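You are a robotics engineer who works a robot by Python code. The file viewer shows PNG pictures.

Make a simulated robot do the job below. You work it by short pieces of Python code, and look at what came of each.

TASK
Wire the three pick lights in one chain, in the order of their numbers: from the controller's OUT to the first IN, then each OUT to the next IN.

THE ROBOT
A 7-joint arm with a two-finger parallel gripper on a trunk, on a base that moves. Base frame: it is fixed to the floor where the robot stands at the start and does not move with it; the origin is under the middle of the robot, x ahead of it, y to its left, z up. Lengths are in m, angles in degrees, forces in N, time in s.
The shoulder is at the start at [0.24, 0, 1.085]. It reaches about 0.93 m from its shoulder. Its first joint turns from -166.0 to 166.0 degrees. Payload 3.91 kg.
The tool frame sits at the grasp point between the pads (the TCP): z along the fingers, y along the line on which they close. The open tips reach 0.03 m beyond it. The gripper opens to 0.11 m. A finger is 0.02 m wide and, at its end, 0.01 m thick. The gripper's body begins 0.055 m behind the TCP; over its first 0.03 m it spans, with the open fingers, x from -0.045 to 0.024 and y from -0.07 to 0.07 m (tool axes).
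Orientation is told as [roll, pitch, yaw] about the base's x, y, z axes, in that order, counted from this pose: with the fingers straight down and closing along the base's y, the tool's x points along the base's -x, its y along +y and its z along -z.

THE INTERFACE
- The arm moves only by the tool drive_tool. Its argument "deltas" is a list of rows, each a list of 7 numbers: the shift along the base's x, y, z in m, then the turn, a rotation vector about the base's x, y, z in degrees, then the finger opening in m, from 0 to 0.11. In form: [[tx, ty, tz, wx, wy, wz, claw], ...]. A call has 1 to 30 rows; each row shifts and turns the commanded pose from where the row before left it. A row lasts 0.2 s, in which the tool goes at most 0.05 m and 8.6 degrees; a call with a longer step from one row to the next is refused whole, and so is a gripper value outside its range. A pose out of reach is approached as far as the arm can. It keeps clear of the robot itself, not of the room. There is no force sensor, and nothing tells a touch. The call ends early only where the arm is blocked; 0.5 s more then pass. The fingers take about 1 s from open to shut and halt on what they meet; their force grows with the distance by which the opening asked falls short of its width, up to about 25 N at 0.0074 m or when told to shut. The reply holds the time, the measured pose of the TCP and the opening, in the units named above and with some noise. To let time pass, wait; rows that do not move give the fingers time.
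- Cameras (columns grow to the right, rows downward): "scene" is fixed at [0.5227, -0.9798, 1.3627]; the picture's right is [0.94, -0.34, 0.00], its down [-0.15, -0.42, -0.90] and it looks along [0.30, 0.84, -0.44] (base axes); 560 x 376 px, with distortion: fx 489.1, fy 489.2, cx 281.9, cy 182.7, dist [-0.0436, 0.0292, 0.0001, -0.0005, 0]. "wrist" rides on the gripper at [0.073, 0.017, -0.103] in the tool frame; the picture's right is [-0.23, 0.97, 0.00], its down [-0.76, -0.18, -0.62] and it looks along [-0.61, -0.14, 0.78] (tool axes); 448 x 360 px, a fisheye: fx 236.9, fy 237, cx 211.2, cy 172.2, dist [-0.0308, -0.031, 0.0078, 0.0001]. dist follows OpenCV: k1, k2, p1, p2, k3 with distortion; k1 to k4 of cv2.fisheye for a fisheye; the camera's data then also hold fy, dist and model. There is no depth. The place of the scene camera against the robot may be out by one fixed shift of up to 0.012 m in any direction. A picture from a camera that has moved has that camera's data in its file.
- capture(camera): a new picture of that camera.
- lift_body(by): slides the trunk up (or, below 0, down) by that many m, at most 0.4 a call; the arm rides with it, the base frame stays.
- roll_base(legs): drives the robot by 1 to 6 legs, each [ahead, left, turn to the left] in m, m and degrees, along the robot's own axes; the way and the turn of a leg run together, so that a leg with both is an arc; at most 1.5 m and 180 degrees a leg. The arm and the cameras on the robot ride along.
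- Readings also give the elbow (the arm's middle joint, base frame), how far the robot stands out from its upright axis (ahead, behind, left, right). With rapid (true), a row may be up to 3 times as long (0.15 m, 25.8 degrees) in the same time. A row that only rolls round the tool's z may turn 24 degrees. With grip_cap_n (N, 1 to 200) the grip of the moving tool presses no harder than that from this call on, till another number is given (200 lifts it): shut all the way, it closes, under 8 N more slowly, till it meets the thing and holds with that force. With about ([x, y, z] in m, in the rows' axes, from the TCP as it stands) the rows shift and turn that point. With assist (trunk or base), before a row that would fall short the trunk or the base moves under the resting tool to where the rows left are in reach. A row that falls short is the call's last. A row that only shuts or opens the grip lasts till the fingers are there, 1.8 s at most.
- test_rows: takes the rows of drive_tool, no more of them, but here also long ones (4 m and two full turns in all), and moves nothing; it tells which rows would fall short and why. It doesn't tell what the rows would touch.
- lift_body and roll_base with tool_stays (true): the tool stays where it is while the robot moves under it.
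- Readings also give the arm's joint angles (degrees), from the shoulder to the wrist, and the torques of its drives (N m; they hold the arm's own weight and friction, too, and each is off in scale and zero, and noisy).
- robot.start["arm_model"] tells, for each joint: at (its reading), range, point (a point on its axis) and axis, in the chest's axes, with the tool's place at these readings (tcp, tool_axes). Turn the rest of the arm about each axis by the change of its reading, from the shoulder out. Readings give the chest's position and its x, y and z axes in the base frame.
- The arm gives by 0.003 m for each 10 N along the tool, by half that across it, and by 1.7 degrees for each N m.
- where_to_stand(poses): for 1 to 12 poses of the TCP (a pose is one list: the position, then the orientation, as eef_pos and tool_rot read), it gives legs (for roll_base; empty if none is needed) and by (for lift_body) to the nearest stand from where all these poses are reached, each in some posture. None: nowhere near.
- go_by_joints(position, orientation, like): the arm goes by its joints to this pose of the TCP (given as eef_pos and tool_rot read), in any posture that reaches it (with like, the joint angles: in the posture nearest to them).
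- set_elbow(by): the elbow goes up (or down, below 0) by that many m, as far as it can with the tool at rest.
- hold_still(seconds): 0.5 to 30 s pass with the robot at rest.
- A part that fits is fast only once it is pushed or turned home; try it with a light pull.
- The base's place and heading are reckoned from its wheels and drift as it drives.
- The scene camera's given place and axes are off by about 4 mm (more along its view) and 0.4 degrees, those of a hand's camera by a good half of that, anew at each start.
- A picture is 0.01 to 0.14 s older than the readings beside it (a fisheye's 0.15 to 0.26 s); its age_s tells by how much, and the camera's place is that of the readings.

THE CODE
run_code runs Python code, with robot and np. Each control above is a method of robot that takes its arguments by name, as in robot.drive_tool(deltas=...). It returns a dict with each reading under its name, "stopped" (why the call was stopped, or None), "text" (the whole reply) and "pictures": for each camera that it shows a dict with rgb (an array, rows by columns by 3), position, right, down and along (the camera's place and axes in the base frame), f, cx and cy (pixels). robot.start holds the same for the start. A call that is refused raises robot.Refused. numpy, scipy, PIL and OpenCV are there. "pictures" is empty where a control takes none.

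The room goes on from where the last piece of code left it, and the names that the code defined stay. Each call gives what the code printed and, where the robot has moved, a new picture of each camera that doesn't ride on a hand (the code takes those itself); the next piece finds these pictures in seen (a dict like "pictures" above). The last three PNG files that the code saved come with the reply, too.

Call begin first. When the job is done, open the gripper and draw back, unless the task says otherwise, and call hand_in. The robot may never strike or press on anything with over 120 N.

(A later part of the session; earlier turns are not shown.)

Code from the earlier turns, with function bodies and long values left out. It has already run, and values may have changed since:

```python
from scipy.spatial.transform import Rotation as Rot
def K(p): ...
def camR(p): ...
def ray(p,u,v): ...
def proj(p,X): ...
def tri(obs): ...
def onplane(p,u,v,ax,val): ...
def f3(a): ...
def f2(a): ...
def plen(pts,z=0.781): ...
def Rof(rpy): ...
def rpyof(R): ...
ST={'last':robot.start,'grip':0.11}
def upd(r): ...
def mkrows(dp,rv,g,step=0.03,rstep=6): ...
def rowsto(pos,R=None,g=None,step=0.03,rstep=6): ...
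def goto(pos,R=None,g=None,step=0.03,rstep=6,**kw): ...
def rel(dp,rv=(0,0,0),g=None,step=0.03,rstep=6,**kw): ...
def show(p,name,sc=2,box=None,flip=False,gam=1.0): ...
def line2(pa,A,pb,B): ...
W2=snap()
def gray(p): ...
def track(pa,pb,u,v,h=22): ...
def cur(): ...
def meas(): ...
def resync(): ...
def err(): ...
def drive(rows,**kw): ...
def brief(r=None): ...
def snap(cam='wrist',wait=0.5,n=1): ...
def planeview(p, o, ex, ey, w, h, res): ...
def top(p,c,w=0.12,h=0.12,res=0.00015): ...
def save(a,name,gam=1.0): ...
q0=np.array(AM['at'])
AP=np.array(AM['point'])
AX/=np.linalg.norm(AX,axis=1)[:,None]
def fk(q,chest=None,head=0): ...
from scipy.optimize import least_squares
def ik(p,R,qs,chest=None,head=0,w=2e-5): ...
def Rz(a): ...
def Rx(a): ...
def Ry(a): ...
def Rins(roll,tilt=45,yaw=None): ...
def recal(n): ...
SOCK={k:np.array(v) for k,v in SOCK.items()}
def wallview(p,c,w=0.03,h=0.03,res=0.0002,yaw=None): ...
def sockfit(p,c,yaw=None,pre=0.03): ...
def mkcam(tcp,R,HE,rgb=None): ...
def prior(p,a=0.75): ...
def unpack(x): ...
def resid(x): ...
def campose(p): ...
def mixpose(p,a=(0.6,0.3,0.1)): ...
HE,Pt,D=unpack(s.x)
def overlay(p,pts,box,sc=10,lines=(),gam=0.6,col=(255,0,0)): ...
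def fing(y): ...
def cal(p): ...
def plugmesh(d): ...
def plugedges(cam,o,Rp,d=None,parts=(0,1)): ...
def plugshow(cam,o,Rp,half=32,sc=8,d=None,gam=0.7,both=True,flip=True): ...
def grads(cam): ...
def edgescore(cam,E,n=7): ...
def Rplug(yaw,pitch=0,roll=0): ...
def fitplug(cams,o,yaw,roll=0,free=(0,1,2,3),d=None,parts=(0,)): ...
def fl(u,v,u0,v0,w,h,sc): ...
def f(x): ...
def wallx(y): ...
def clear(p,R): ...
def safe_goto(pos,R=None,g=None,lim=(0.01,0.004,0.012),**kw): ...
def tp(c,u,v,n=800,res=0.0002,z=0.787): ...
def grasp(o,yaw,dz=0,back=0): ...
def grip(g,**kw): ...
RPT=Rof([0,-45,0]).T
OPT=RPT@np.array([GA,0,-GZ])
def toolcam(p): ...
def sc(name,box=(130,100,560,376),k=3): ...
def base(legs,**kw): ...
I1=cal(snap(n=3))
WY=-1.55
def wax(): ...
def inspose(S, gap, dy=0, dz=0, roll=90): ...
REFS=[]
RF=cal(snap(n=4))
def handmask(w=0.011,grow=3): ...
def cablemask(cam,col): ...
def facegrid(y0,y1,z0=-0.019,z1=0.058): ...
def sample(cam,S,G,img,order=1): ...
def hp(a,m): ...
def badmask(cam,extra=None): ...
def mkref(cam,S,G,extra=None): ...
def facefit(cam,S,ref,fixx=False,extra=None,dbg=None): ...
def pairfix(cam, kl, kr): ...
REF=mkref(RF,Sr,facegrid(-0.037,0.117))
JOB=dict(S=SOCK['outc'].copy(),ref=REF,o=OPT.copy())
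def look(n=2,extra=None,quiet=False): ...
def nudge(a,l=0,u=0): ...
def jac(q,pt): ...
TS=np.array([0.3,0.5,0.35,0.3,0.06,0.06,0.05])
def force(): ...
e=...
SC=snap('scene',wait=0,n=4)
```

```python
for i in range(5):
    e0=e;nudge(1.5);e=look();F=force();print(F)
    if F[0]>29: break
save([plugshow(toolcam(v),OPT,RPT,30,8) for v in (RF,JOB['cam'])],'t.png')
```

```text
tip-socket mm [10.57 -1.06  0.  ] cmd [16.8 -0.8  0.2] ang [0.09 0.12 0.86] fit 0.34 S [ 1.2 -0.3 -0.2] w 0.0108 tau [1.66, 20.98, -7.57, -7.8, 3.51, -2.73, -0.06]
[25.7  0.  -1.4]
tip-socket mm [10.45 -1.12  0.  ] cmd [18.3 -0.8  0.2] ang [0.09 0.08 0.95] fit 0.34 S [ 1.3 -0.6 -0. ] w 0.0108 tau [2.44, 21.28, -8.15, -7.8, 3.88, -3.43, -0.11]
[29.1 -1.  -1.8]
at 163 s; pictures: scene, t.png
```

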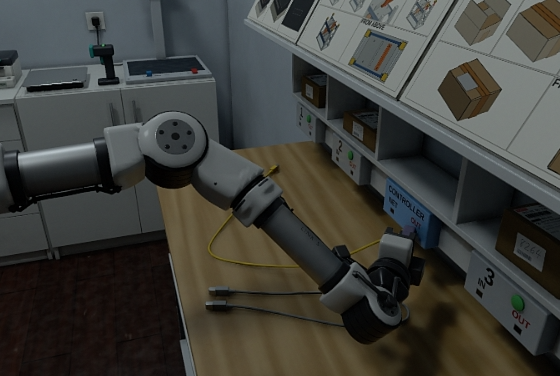

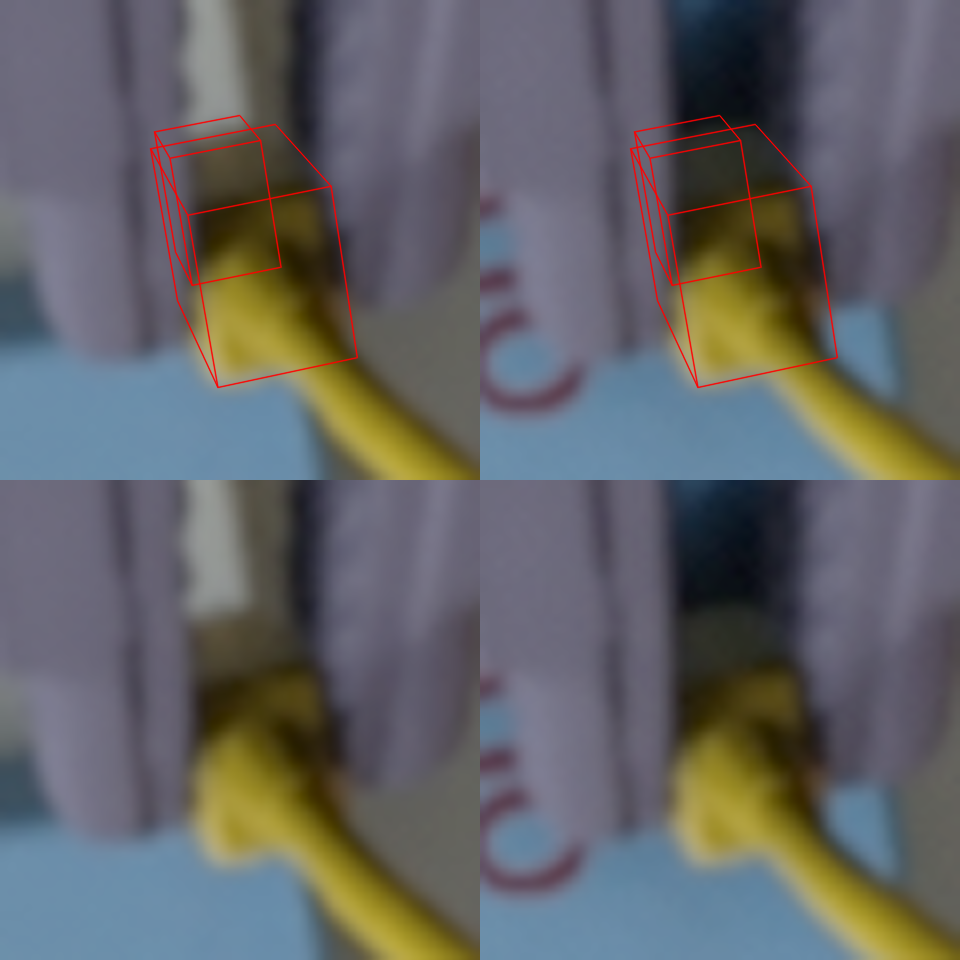

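```python
for d in (-4,-3.8,-1.2,-1.2):
    nudge(d);e=look();print(force())
```

```text
tip-socket mm [10.62 -1.05 -0.01] cmd [14.3 -0.8  0.2] ang [0.17 0.08 0.7 ] fit 0.34 S [ 1.  -0.3 -0.3] w 0.0108 tau [2.34, 19.38, -7.64, -6.09, 2.57, -1.88, -0.11]
[17.5 -1.  -2.1]
tip-socket mm [10.51 -1.11 -0.02] cmd [10.5 -0.8  0.2] ang [ 0.17 -0.01  0.2 ] fit 0.34 S [ 0.5 -0.1  0.3] w 0.0108 tau [2.03, 18.43, -7.23, -4.24, 1.69, 0.03, -0.06]
[ 5.2 -1.1 -0.6]
tip-socket mm [10.66 -1.08  0.04] cmd [ 9.3 -0.8  0.2] ang [ 0.08  0.07 -0.01] fit 0.34 S [ 0.2 -0.  -0.2] w 0.0108 tau [1.91, 17.17, -7.38, -3.43, 1.08, 1.25, -0.1]
[-2.9 -1.2  0.3]
tip-socket mm [10.81 -1.03  0.05] cmd [ 8.1 -0.8  0.2] ang [ 0.1  -0.01 -0.14] fit 0.34 S [-0.4  0.1 -0.3] w 0.0108 tau [1.59, 17.12, -6.88, -3.02, 0.63, 1.92, -0.11]
[-7.1 -0.7  0.5]
at 167 s; pictures: scene
```

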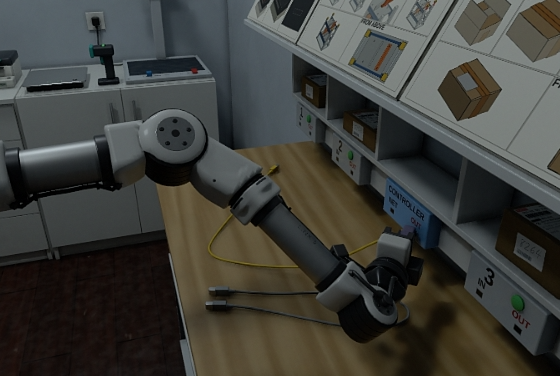

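```python
nudge(5.5);e=look();print(force())
nudge(-3.6,-0.2,0);e=look();print(force())
grip(0.016);grip(0.032)
p_,R_=cur();goto(p_-0.02*R_[:,2]+wax()@[-0.003,0,0],step=0.005)
goto(p_-0.06*R_[:,2]+wax()@[-0.003,-0.01,0],step=0.01);brief()
N1=cal(snap(n=4));Sn,q=facefit(N1,JOB['S'],REF);print(Sn,q)
RPW=wax()@Rx(90)
print(fitplug([N1],Sn+wax()@[-0.003,0,0],WY,roll=90,free=(0,1,2)))
save([plugshow(N1,Sn+wax()@[-0.003,0,0],RPW,30,8,flip=False)],'t.png')
SC=snap('scene',wait=0,n=4);show(SC,'s.png',14,(385,205,445,265),gam=0.55)
```

```text
tip-socket mm [10.66 -1.1   0.01] cmd [13.6 -0.8  0.2] ang [ 0.21 -0.2   0.51] fit 0.34 S [ 0.9 -0.1 -0.2] w 0.0108 tau [1.71, 17.98, -6.82, -4.88, 1.86, -1.37, -0.12]
[13.1 -0.5 -3.3]
tip-socket mm [10.69 -1.13  0.06] cmd [10.  -1.   0.2] ang [-0.24 -0.19 -0.01] fit 0.34 S [ 0.6  0.2 -0.7] w 0.0108 tau [1.22, 16.04, -6.78, -3.53, 0.67, 0.2, -0.11]
[ 2.  -0.1 -3.4]
t 174.3 pos [0.9229, -0.4337, 0.8939] rot [90.1, -0.2, -46.7] w 0.0315 err [-0.9 -2.3  0.1] [-0.1 -0.2 -0.1] 
  q [-7.9, 96.8, 131.0, 77.6, 152.4, 101.2, 141.3] tau [1.56, 16.64, -7.26, -4.18, 1.08, 0.89, -0.09] elbow [0.6029, -0.3368, 1.1033] base [0.0037, -0.3569, -0.1] chest z 1.0849
[ 1.0061 -0.3575  0.8937] 0.23
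(array([ 1.0125, -0.3548,  0.8925]), np.float64(-1.55), np.float64(0.0), np.float64(90.0), np.float64(103.9112365942949))
at 175 s; pictures: scene, t.png, s.png
```

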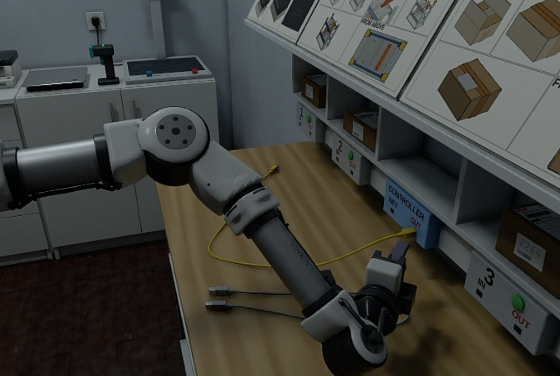

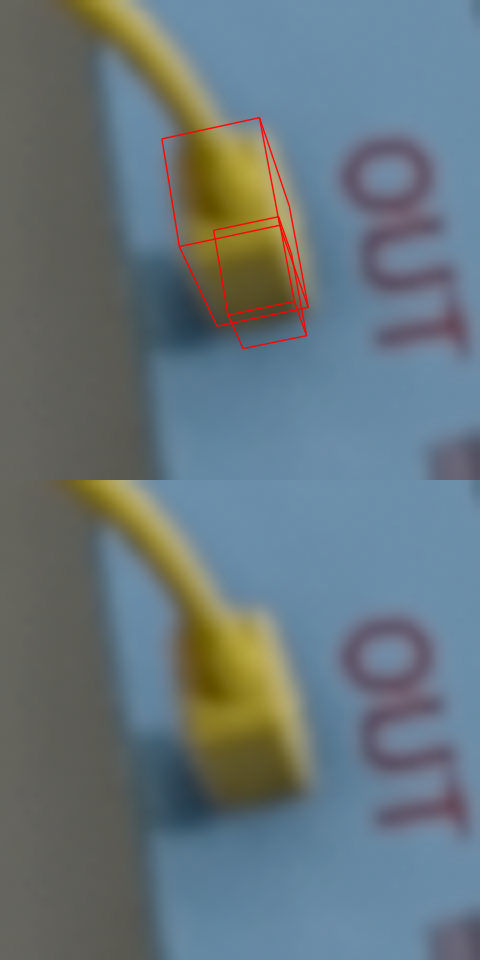

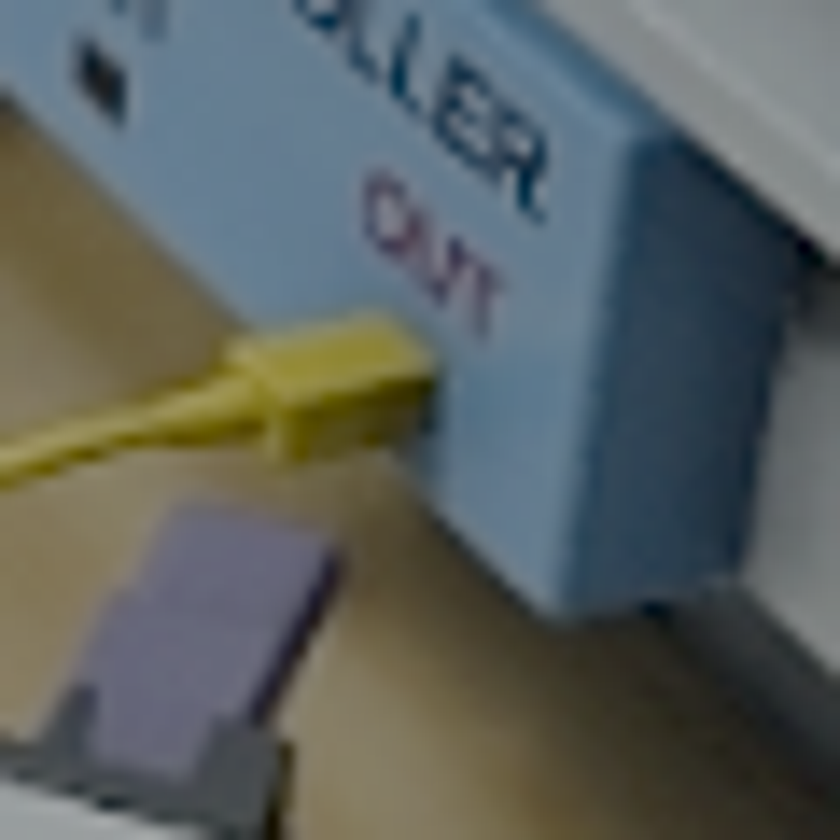

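```python
old={k:v.copy() for k,v in SOCK.items()}
cW2=cal(W2);cW2['raw']=dict(W2,w=0.11)
SOCK['net'],SOCK['outc']=Pt['net'],Pt['outc']
a,b=pairfix(cW2,'net','outc');print(a,b);REFC=mkref(cW2,b,facegrid(-0.037,0.117));SOCK.update(old)
def facefit6(cam,S,ref,free=(2,),extra=None):
    g=gray(cam);bm=badmask(cam,extra).astype(float);G=ref['G']
    m=ref['ok']&(sample(cam,S,G,bm,0)<0.5);A=hp(ref['img'],m)[m]
    def f(x):
        rv=np.zeros(3);rv[list(free)]=x[4:]-10
        return hp(sample(cam,S+wax()@(x[:3]-10)/1000,G@Rot.from_rotvec(rv,degrees=True).as_matrix().T,g),m)[m]*x[3]-A
    s=least_squares(f,[10,10,10,1.]+[10]*len(free),diff_step=0.01,loss='soft_l1',f_scale=0.05,xtol=1e-5)
    return S+wax()@(s.x[:3]-10)/1000,s.x[4:]-10,round(float(np.sqrt(np.mean(s.fun**2))/A.std()),2)
for c in [I1]+REFS+[RF,N1,JOB['cam']]: print(facefit6(c,JOB['S'],REFC),facefit(c,JOB['S'],REFC))
```

```text
True True [ 1.0044 -0.2698  0.8922] [ 1.0025 -0.3496  0.8921] spacing 0.0798588134583869
[ 1.0048 -0.2697  0.8921] [ 1.003  -0.3497  0.892 ]
(array([ 1.0051, -0.3579,  0.8944]), array([-0.0269]), 0.19) (array([ 1.0051, -0.3579,  0.8944]), 0.18)
(array([ 1.0032, -0.3587,  0.8933]), array([-0.732]), 0.21) (array([ 1.0048, -0.3583,  0.8933]), 0.21)
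(array([ 1.0039, -0.3589,  0.893 ]), array([-0.3884]), 0.19) (array([ 1.0048, -0.3587,  0.893 ]), 0.19)
(array([ 1.0036, -0.3582,  0.8939]), array([-0.4656]), 0.22) (array([ 1.0046, -0.3579,  0.8939]), 0.22)
(array([ 1.0042, -0.3586,  0.8936]), array([-0.4547]), 0.31) (array([ 1.0052, -0.3581,  0.8936]), 0.31)
(array([ 1.0044, -0.3585,  0.8938]), array([-0.3803]), 0.4) (array([ 1.0053, -0.3582,  0.8938]), 0.4)
(array([ 1.0056, -0.3579,  0.8929]), array([0.0447]), 0.25) (array([ 1.0055, -0.3579,  0.8929]), 0.25)
at 175 s; pictures: none, as the robot has not moved
```

```python
safe_goto([0.86,-0.44,0.97],Rins(75),step=0.02)
safe_goto([0.78,-0.40,1.0],Rins(0,40),g=0.06)
base([[0,0.55,0]])
safe_goto([0.82,0.14,0.93],[0,-10,20]);brief()
V1=cal(snap(n=3));save(top(V1,[0.83,0.14,0.785],0.5,0.36,0.0005),'t.png',0.8);show(V1,'w.png',2,flip=True)
```

```text
base [0.0066, 0.1936, -0.1] None [0.7807, 0.1551, 0.9989] [0.1, -40.2, -1.4]
t 185.7 pos [0.8206, 0.1377, 0.9316] rot [0.2, -9.9, 19.6] w 0.0594 err [ 0.6 -2.3  1.6] [ 0.2  0.2 -0.4] 
  q [-38.7, 93.0, 85.4, 91.9, 96.4, 91.7, 107.3] tau [1.21, 14.38, -11.32, -0.44, 0.31, -0.11, -0.1] elbow [0.5481, 0.3929, 1.1054] base [0.0066, 0.1935, -0.1] chest z 1.0827
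at 186 s; pictures: scene, t.png, w.png
```

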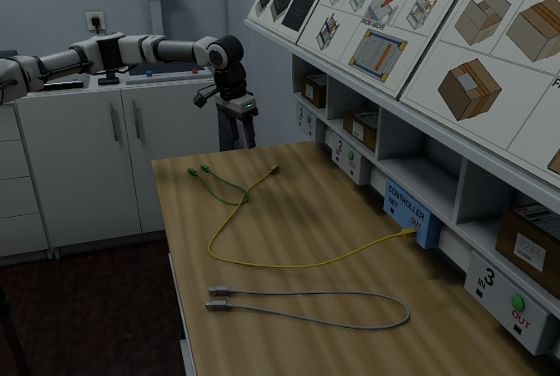

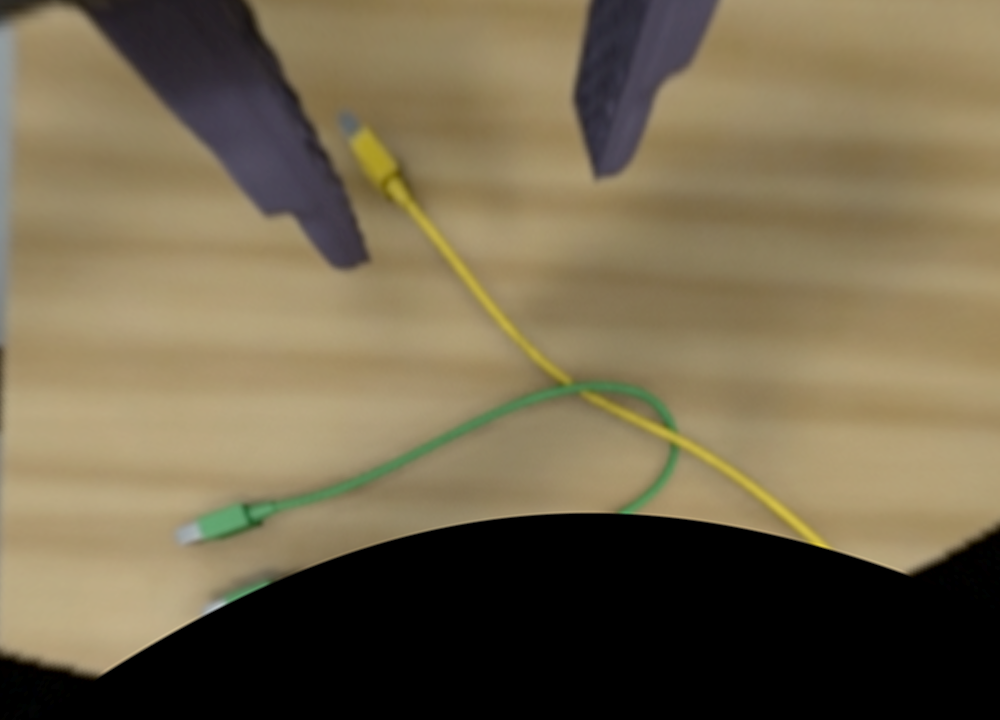

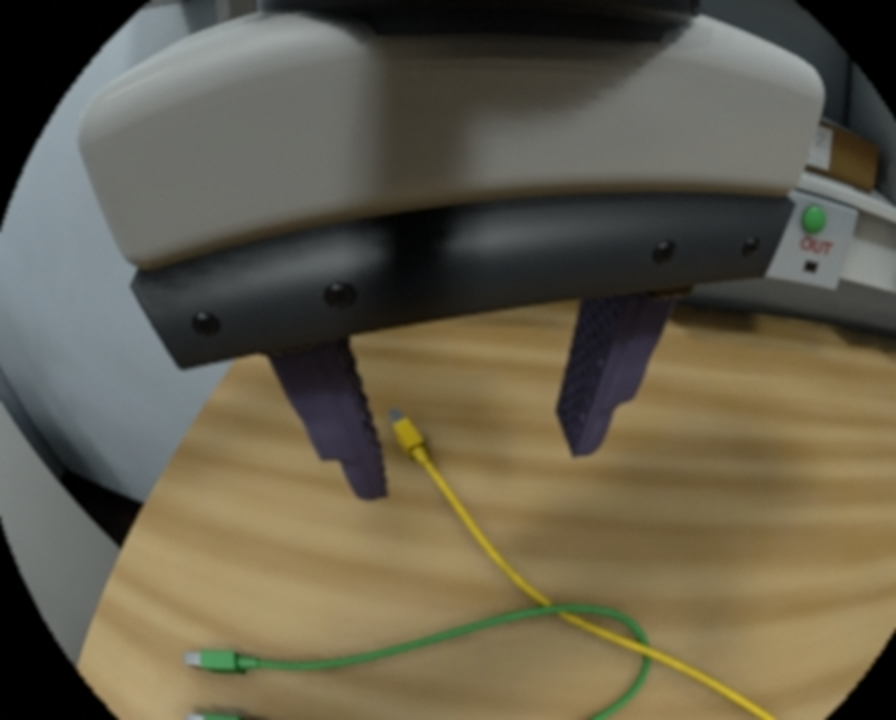

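```python
safe_goto([0.775,0.022,0.86],[0,0,55],g=0.03);brief()
V1=cal(snap(n=3));save(top(V1,[0.775,0.022,0.784],0.16,0.16,0.0002),'t.png',0.8);show(V1,'w.png',2,flip=True)
```

```text
t 188.3 pos [0.7754, 0.021, 0.8616] rot [-0.1, -0.1, 54.8] w 0.0293 err [ 0.4 -1.   1.6] [ 0.  -0.1 -0.2] 
  q [-26.6, 86.2, 87.8, 89.7, 94.0, 92.2, 62.1] tau [0.71, 14.08, -11.57, -0.2, 0.07, -0.14, -0.08] elbow [0.5827, 0.3252, 1.0575] base [0.0066, 0.1935, -0.1] chest z 1.0778
at 189 s; pictures: scene, t.png, w.png
```

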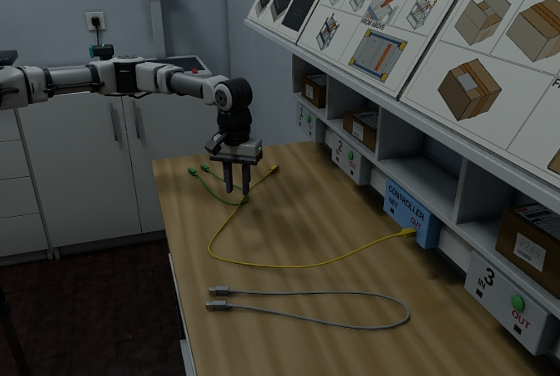

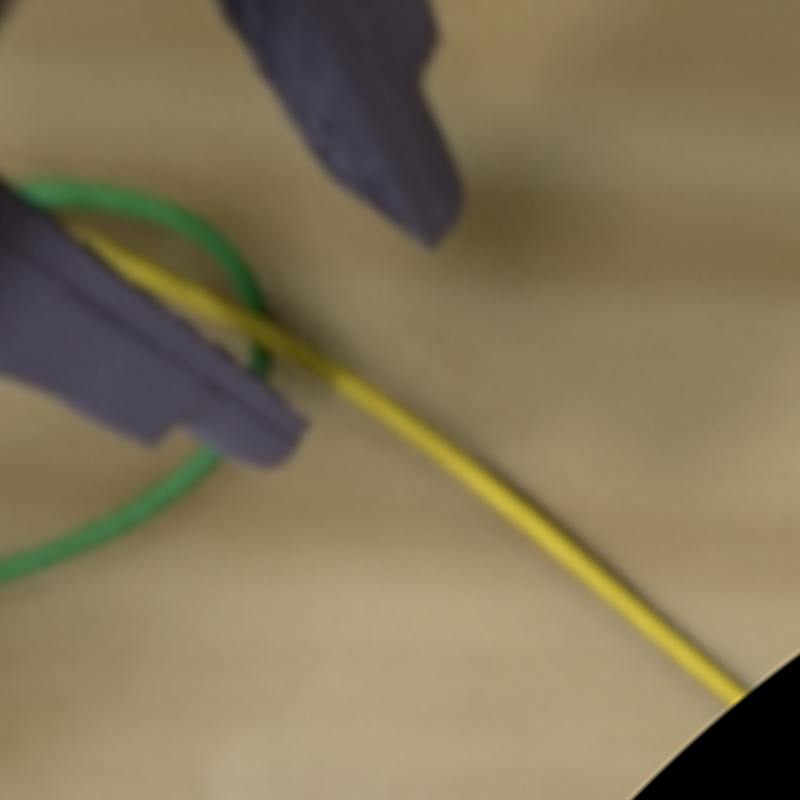

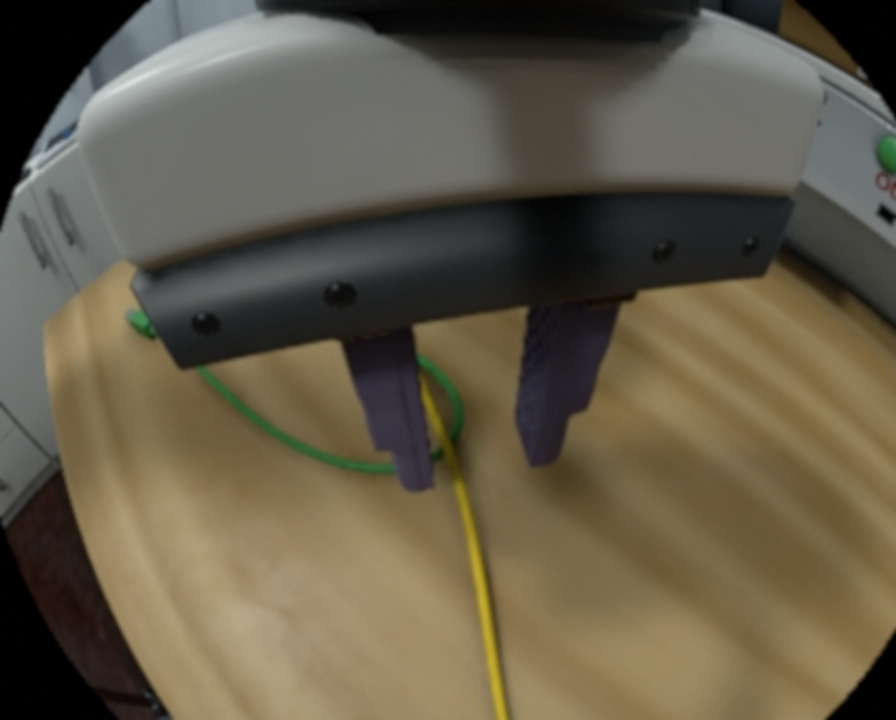

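```python
goto([0.7655,0.016,0.83],[0,0,53],g=0.022,step=0.01)
goto([0.7655,0.016,0.8108],step=0.005);brief()
grip(0.010);grip(0.0,grip_cap_n=10);brief()
goto([0.762,0.005,0.83],step=0.005);brief()
goto([0.745,-0.06,0.87],step=0.01);brief()
sc('a.png',(130,100,400,320),4)
```

```text
t 191.2 pos [0.7643, 0.0143, 0.8128] rot [-0.1, -0.1, 53.0] w 0.0215 err [-1.2 -1.7  2. ] [ 0.  -0.1 -0. ] 
  q [-26.8, 82.9, 91.7, 91.1, 97.3, 88.5, 62.4] tau [1.32, 13.8, -10.97, 0.97, 0.17, -0.16, -0.14] elbow [0.579, 0.3255, 1.0309] base [0.0066, 0.1935, -0.1] chest z 1.0778
t 193.5 pos [0.7643, 0.0143, 0.8128] rot [-0.1, -0.1, 53.0] w 0.0041 err [-1.2 -1.7  2. ] [ 0.  -0.1 -0. ] 
  q [-26.8, 82.8, 91.7, 91.1, 97.3, 88.5, 62.4] tau [1.41, 13.97, -11.3, 0.41, 0.12, -0.12, -0.11] elbow [0.579, 0.3255, 1.0309] base [0.0066, 0.1935, -0.1] chest z 1.0778
t 194.8 pos [0.7617, 0.0038, 0.8306] rot [-0.1, -0.1, 53.0] w 0.0041 err [-0.3 -1.2  0.6] [ 0.  -0.1 -0. ] 
  q [-25.5, 84.2, 90.4, 91.2, 96.0, 89.7, 61.2] tau [1.47, 14.29, -11.47, 0.35, -0.04, -0.03, -0.11] elbow [0.5838, 0.3163, 1.0395] base [0.0066, 0.1935, -0.1] chest z 1.0778
t 196.8 pos [0.7457, -0.0606, 0.8715] rot [-0.1, -0.3, 53.1] w 0.0041 err [ 0.7 -0.6  1.5] [ 0.2 -0.3  0.1] 
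  q [-17.2, 87.4, 87.5, 88.6, 92.8, 92.4, 55.6] tau [1.37, 14.36, -11.62, -0.35, -0.01, -0.17, -0.08] elbow [0.5983, 0.2692, 1.0622] base [0.0066, 0.1935, -0.1] chest z 1.0778
at 197 s; pictures: scene, a.png
```

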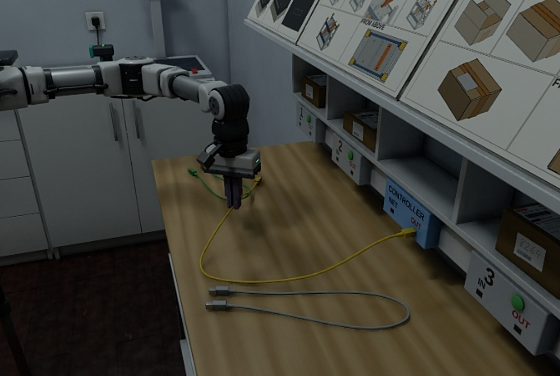

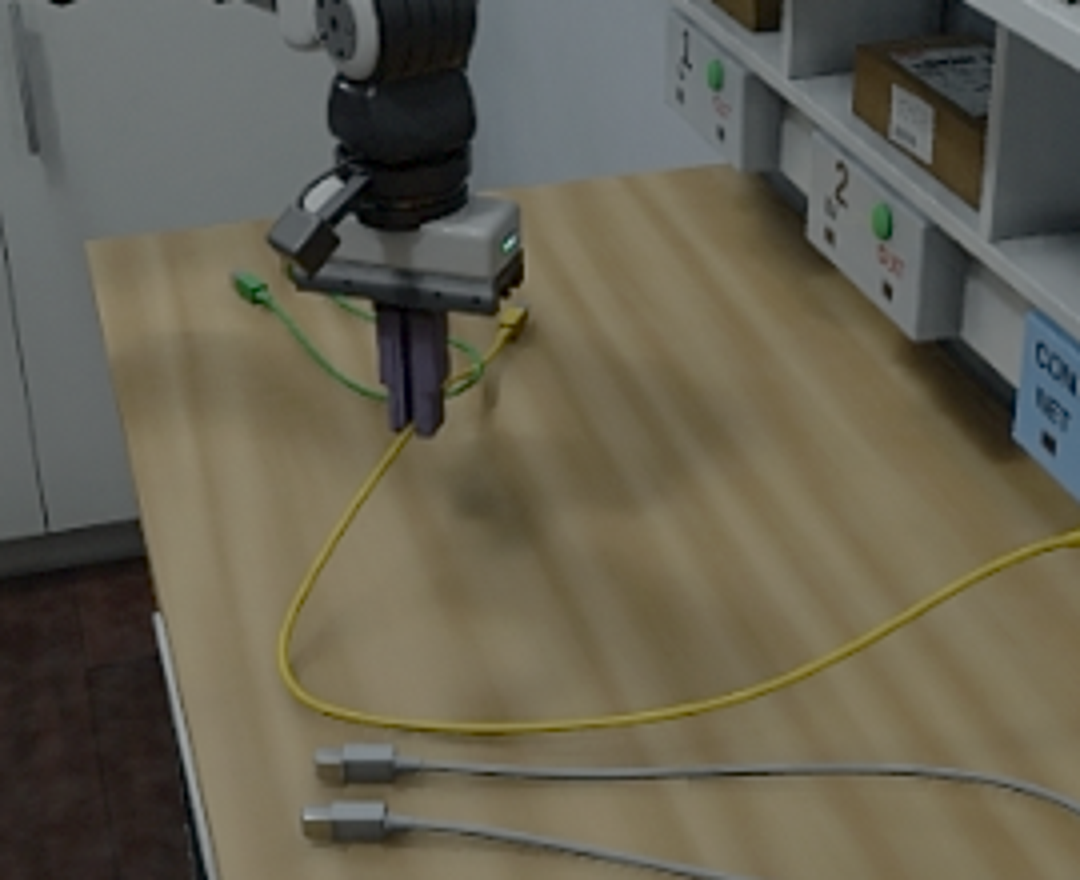

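```python
safe_goto([0.76,-0.10,0.93],[0,0,58],step=0.01)
sc('a.png',(130,100,400,320),4)
safe_goto([0.775,-0.15,0.97],[0,0,62],step=0.01);brief()
sc('b.png',(130,100,400,320),4)
```

```text
t 200.7 pos [0.7744, -0.152, 0.9705] rot [-0.1, 0.0, 61.9] w 0.0041 err [-0.6 -2.   0.5] [-0.  -0.1 -0.1] 
  q [0.1, 96.0, 83.0, 65.7, 87.4, 98.8, 51.6] tau [1.77, 16.84, -10.04, -1.06, 0.15, -0.2, -0.1] elbow [0.5999, 0.1595, 1.1163] base [0.0066, 0.1935, -0.1] chest z 1.0778
at 201 s; pictures: scene, a.png, b.png
```

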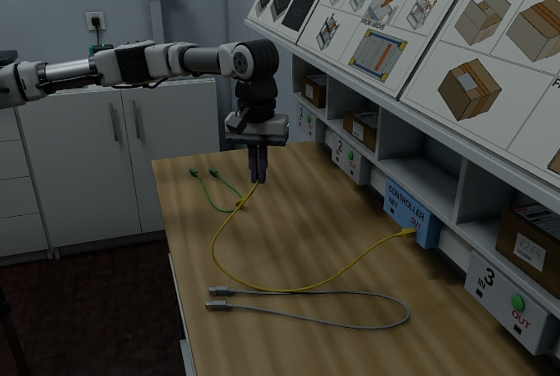

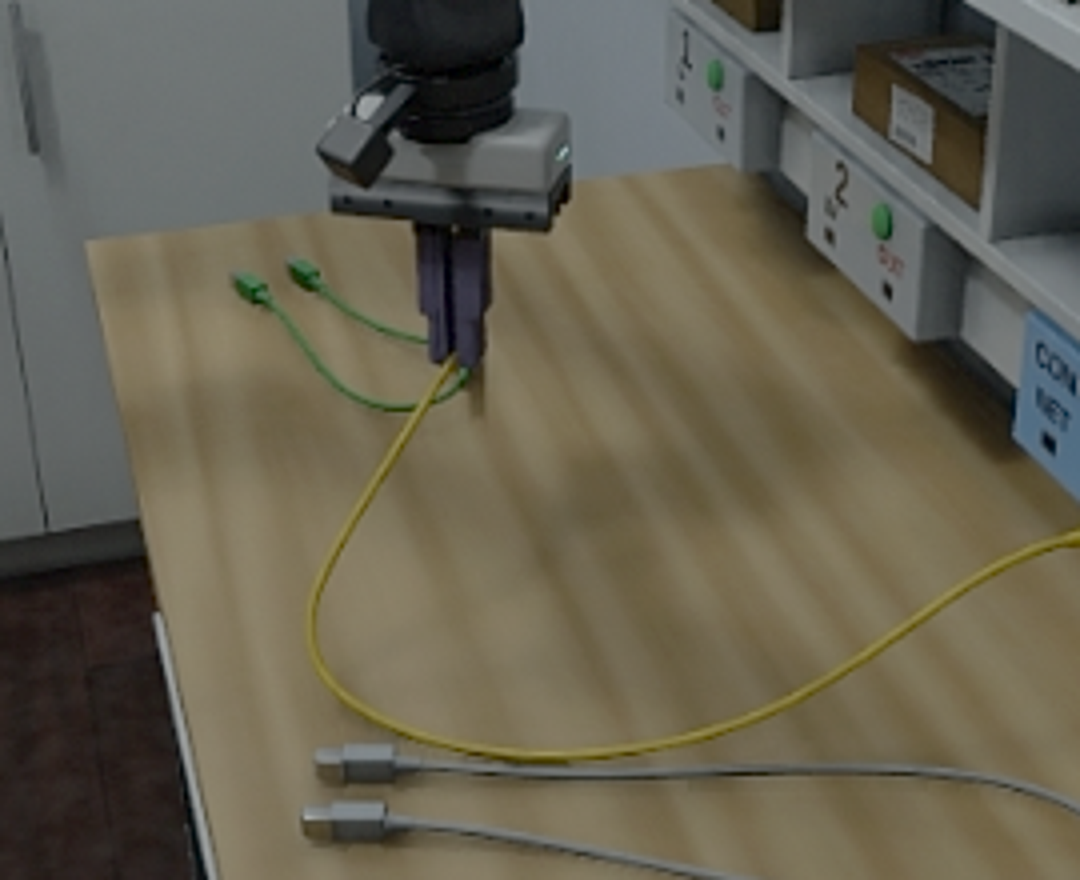

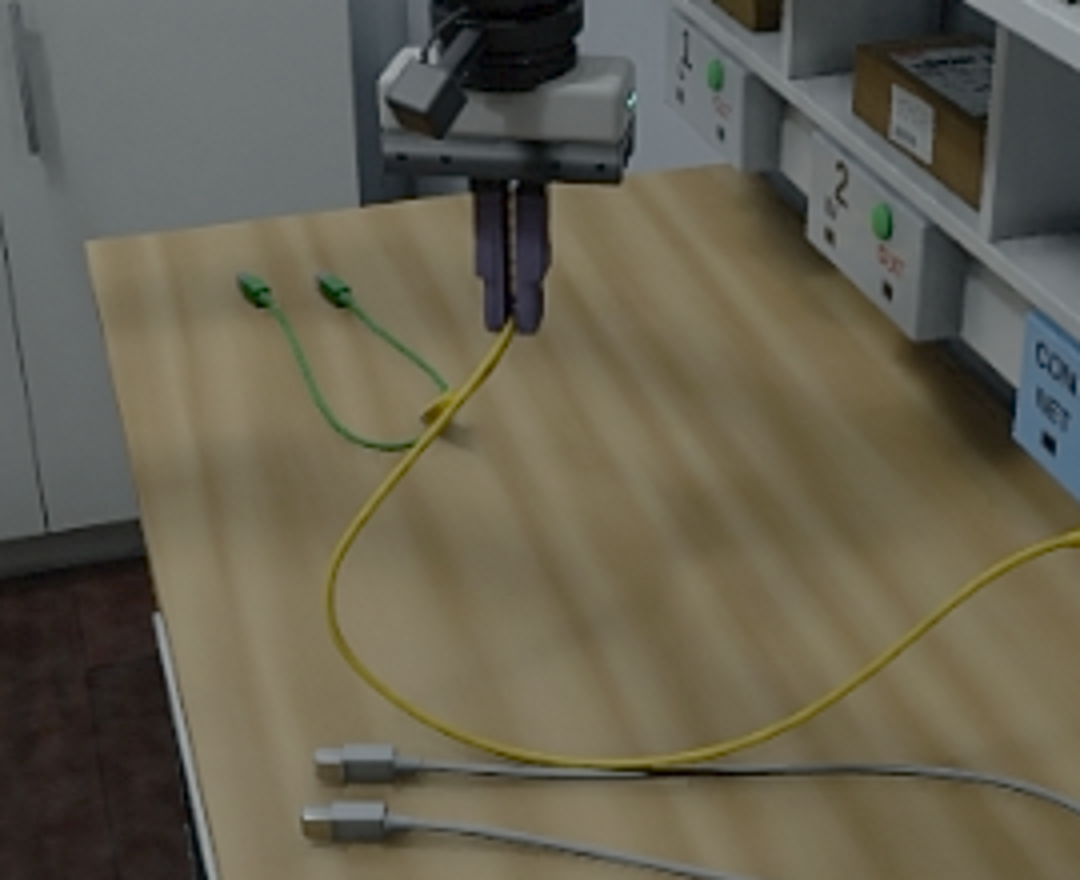

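```python
sc('a.png',(200,165,280,225),12)
V1=cal(snap(n=3));show(V1,'w.png',3,flip=True)
```

```text
at 201 s; pictures: scene, a.png, w.png
```

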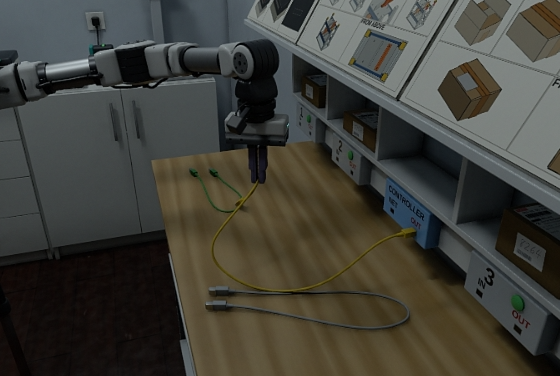

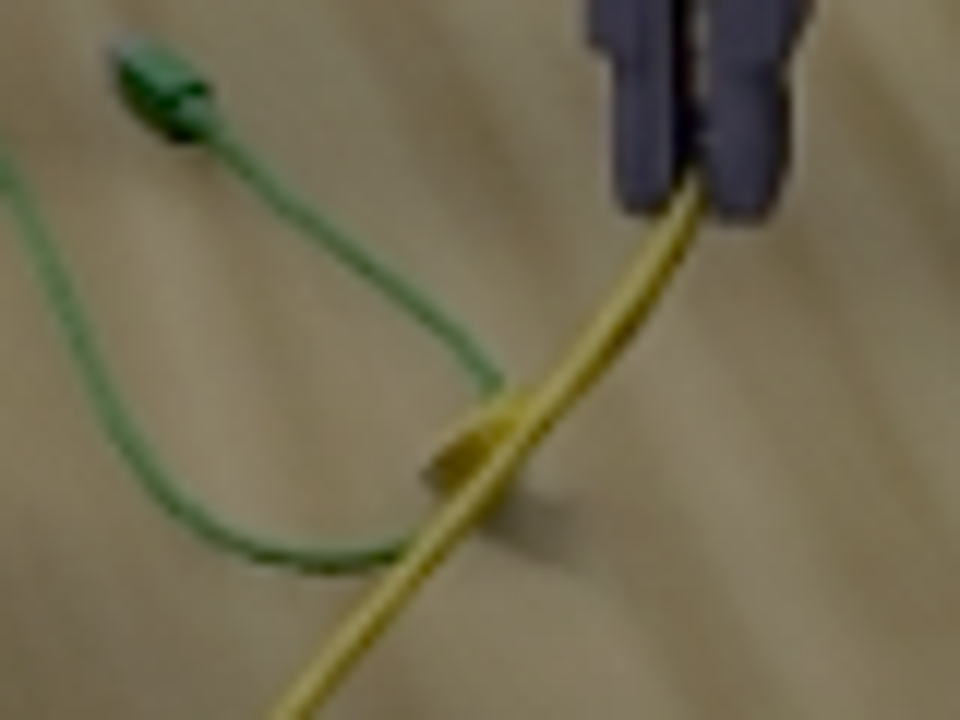

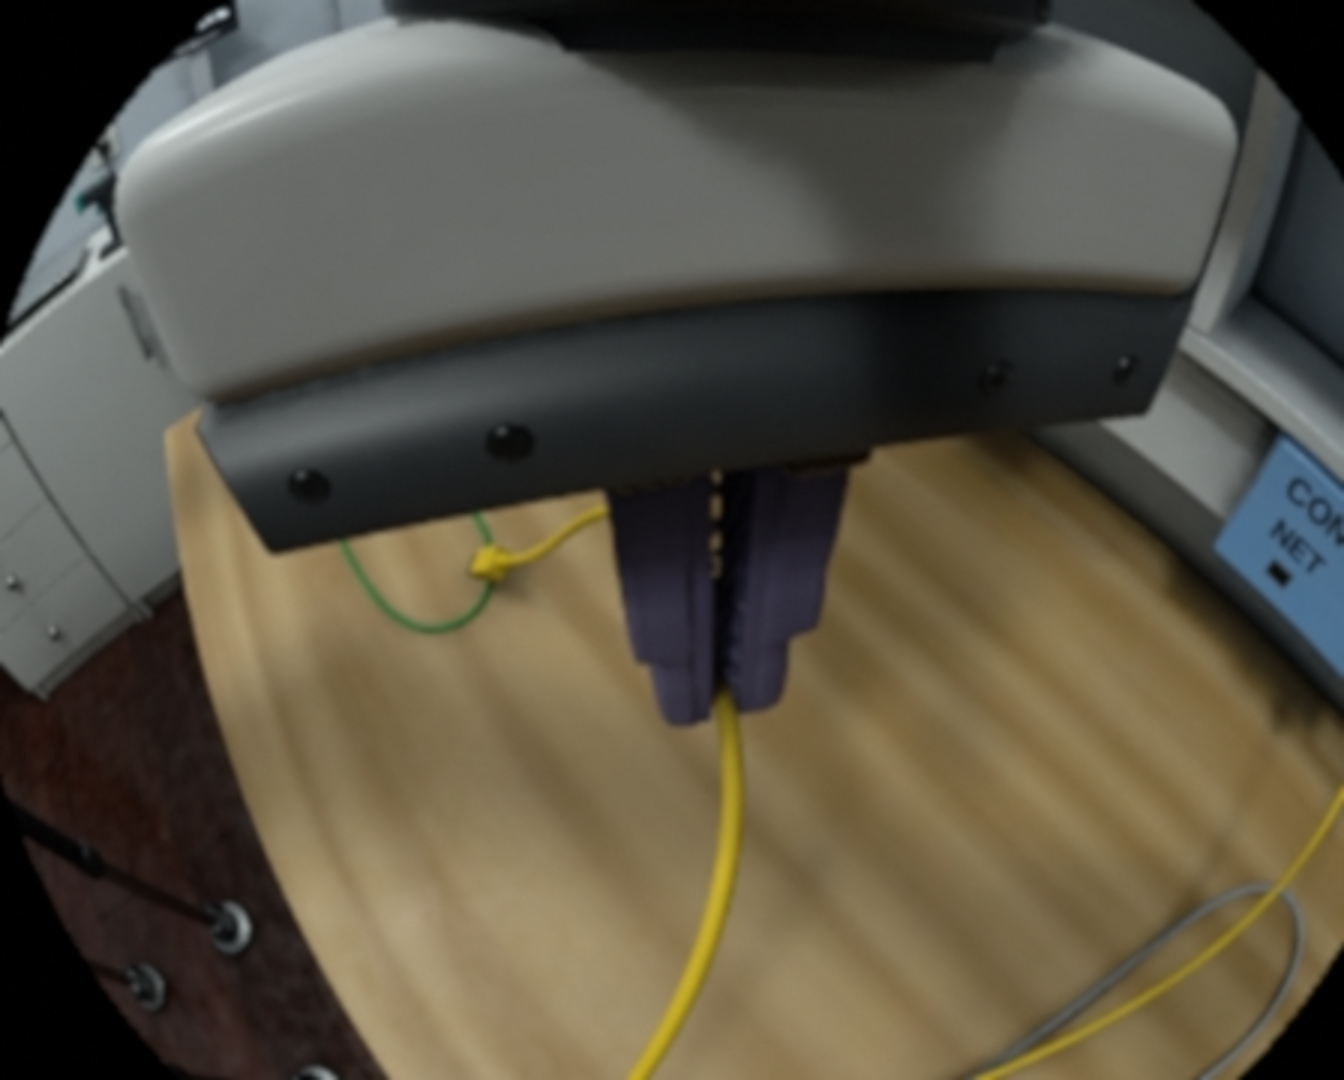

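```python
safe_goto([0.80,-0.12,0.985],[0,-10,40],step=0.01)
safe_goto([0.81,0.0,0.985],[0,-10,38],step=0.015);brief()
sc('a.png',(130,100,400,320),4)
```

```text
t 205.3 pos [0.8083, -0.0007, 0.9877] rot [-0.3, -9.9, 38.3] w 0.0041 err [-1.7 -0.7  2.7] [-0.3 -0.1  0.2] 
  q [-19.4, 99.7, 84.6, 81.6, 91.0, 98.3, 79.8] tau [1.61, 15.38, -10.9, -1.92, 0.24, 0.1, -0.13] elbow [0.5897, 0.2799, 1.143] base [0.0066, 0.1935, -0.1] chest z 1.0778
at 206 s; pictures: scene, a.png
```

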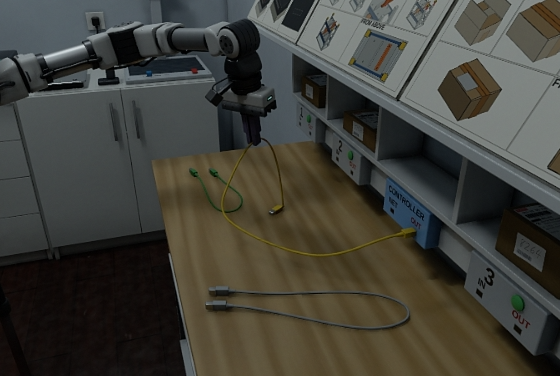

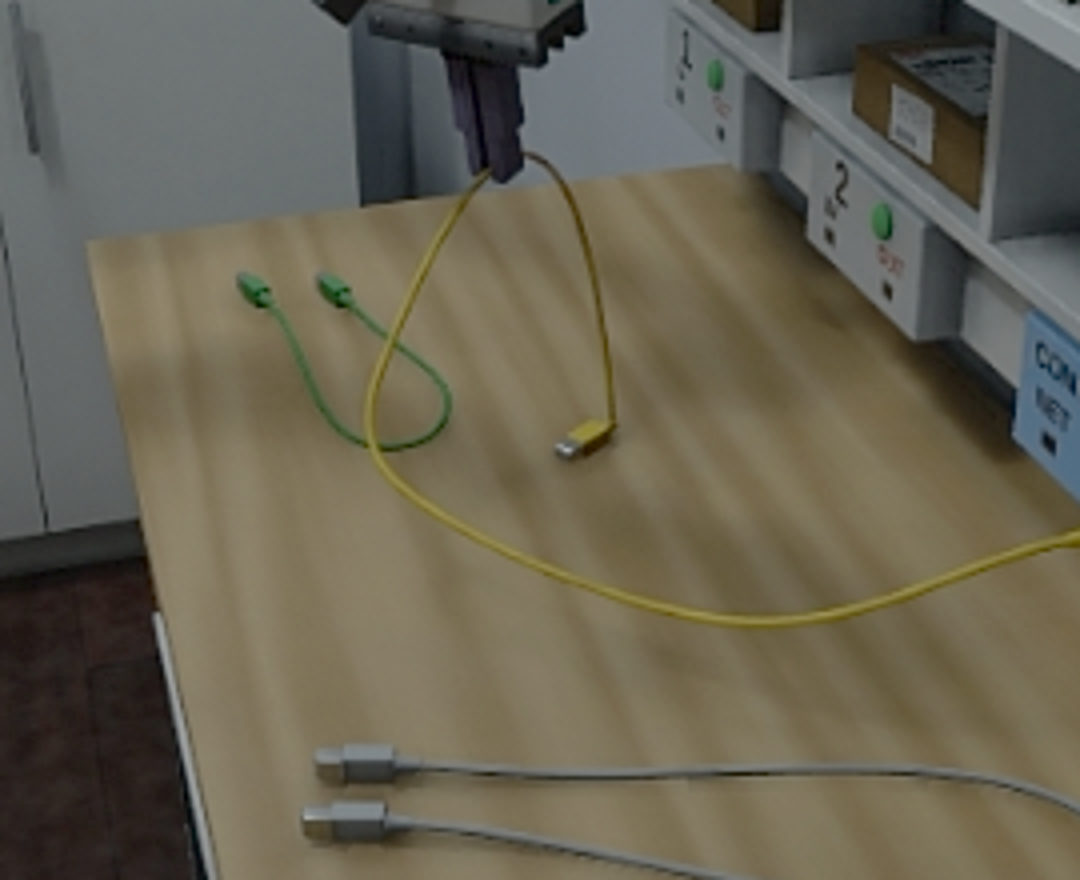

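```python
sc('a.png',(230,160,310,230),12)
safe_goto([0.79,-0.02,1.05],[0,-20,38],step=0.015);brief()
upd(robot.hold_still(seconds=1.5))
sc('b.png',(130,60,400,280),4)
V1=cal(snap(n=2));show(V1,'w.png',2,flip=True)
```

```text
t 207.0 pos [0.7902, -0.0205, 1.0519] rot [-0.1, -20.0, 38.1] w 0.0041 err [ 0.2 -0.5  1.9] [-0.1 -0.1  0.1] 
  q [-16.5, 107.5, 84.3, 84.5, 92.6, 102.8, 75.3] tau [0.78, 14.5, -11.19, -2.29, 0.41, 0.14, -0.13] elbow [0.5811, 0.257, 1.1914] base [0.0066, 0.1935, -0.1] chest z 1.0778
at 210 s; pictures: scene, a.png, b.png, w.png
```

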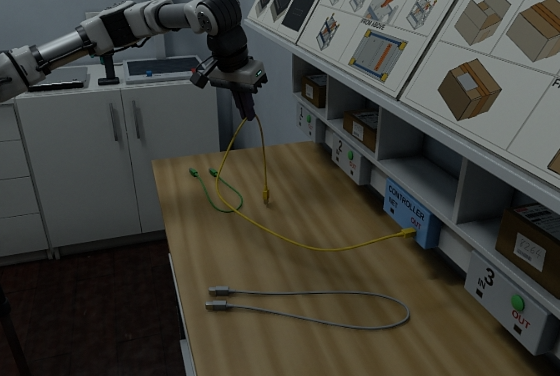

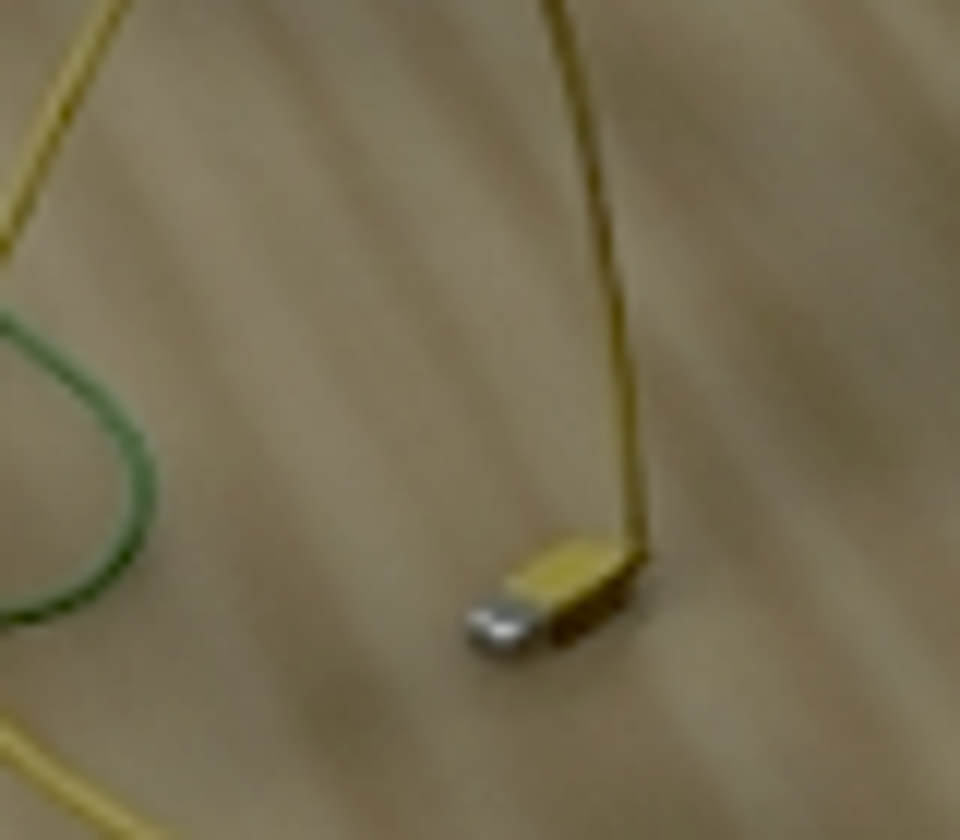

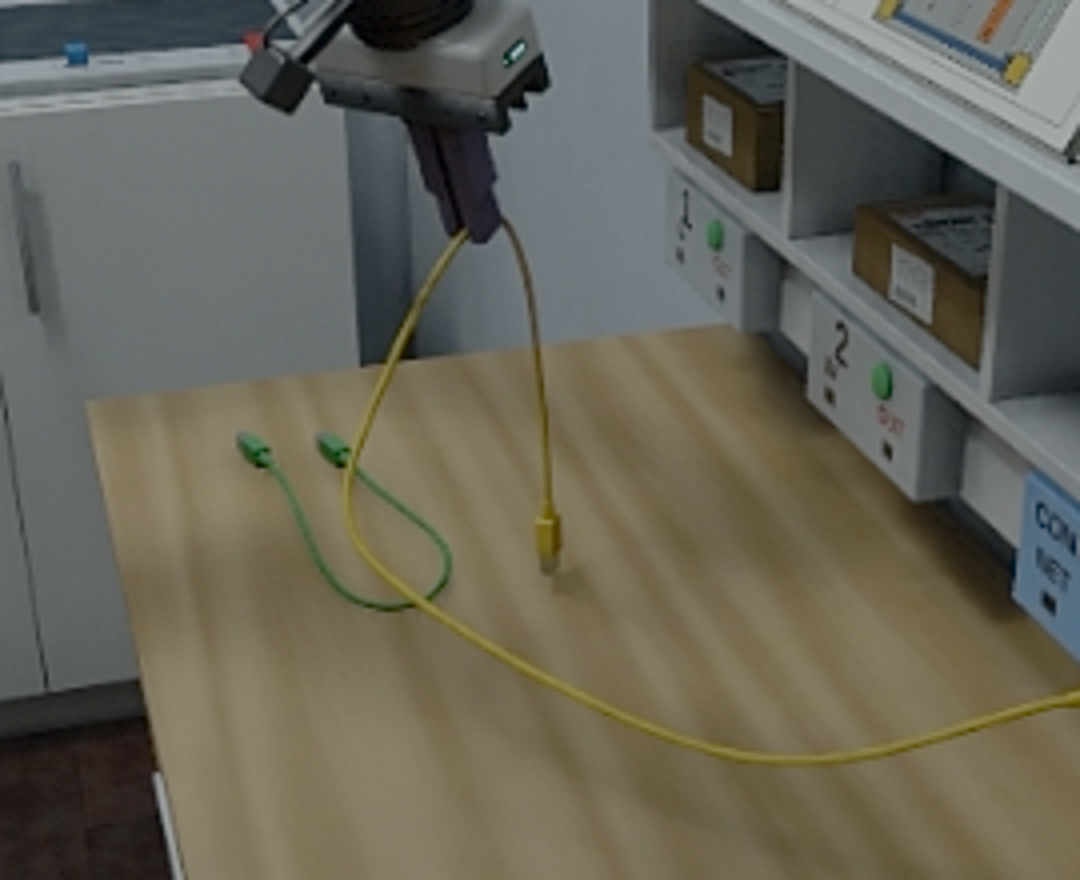

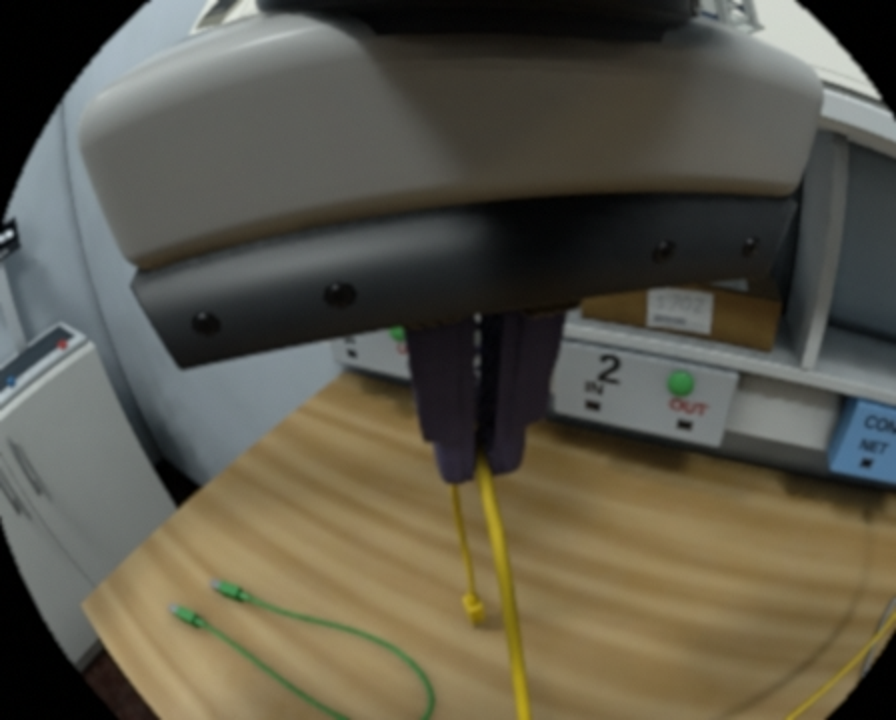

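```python
safe_goto([0.795,0.12,1.055],[0,-22,32],step=0.008)
upd(robot.hold_still(seconds=2))
safe_goto([0.785,0.09,1.02],[0,-20,38],step=0.008)
safe_goto([0.765,0.02,0.96],[0,-10,50],step=0.008)
sc('a.png',(130,60,400,280),4)
safe_goto([0.755,-0.05,0.88],[0,0,60],step=0.008)
safe_goto([0.755,-0.085,0.818],[0,0,62],step=0.008);brief()
sc('b.png',(130,100,400,320),4)
```

```text
t 226.8 pos [0.7539, -0.0848, 0.8191] rot [-0.1, -0.1, 62.1] w 0.0041 err [-1.1  0.2  1.1] [ 0.  -0.1  0.1] 
  q [-12.9, 84.8, 92.9, 83.0, 95.0, 86.5, 47.5] tau [1.01, 14.69, -11.07, 0.58, 0.11, -0.22, -0.12] elbow [0.5993, 0.2386, 1.0519] base [0.0066, 0.1935, -0.1] chest z 1.083
at 227 s; pictures: scene, a.png, b.png
```

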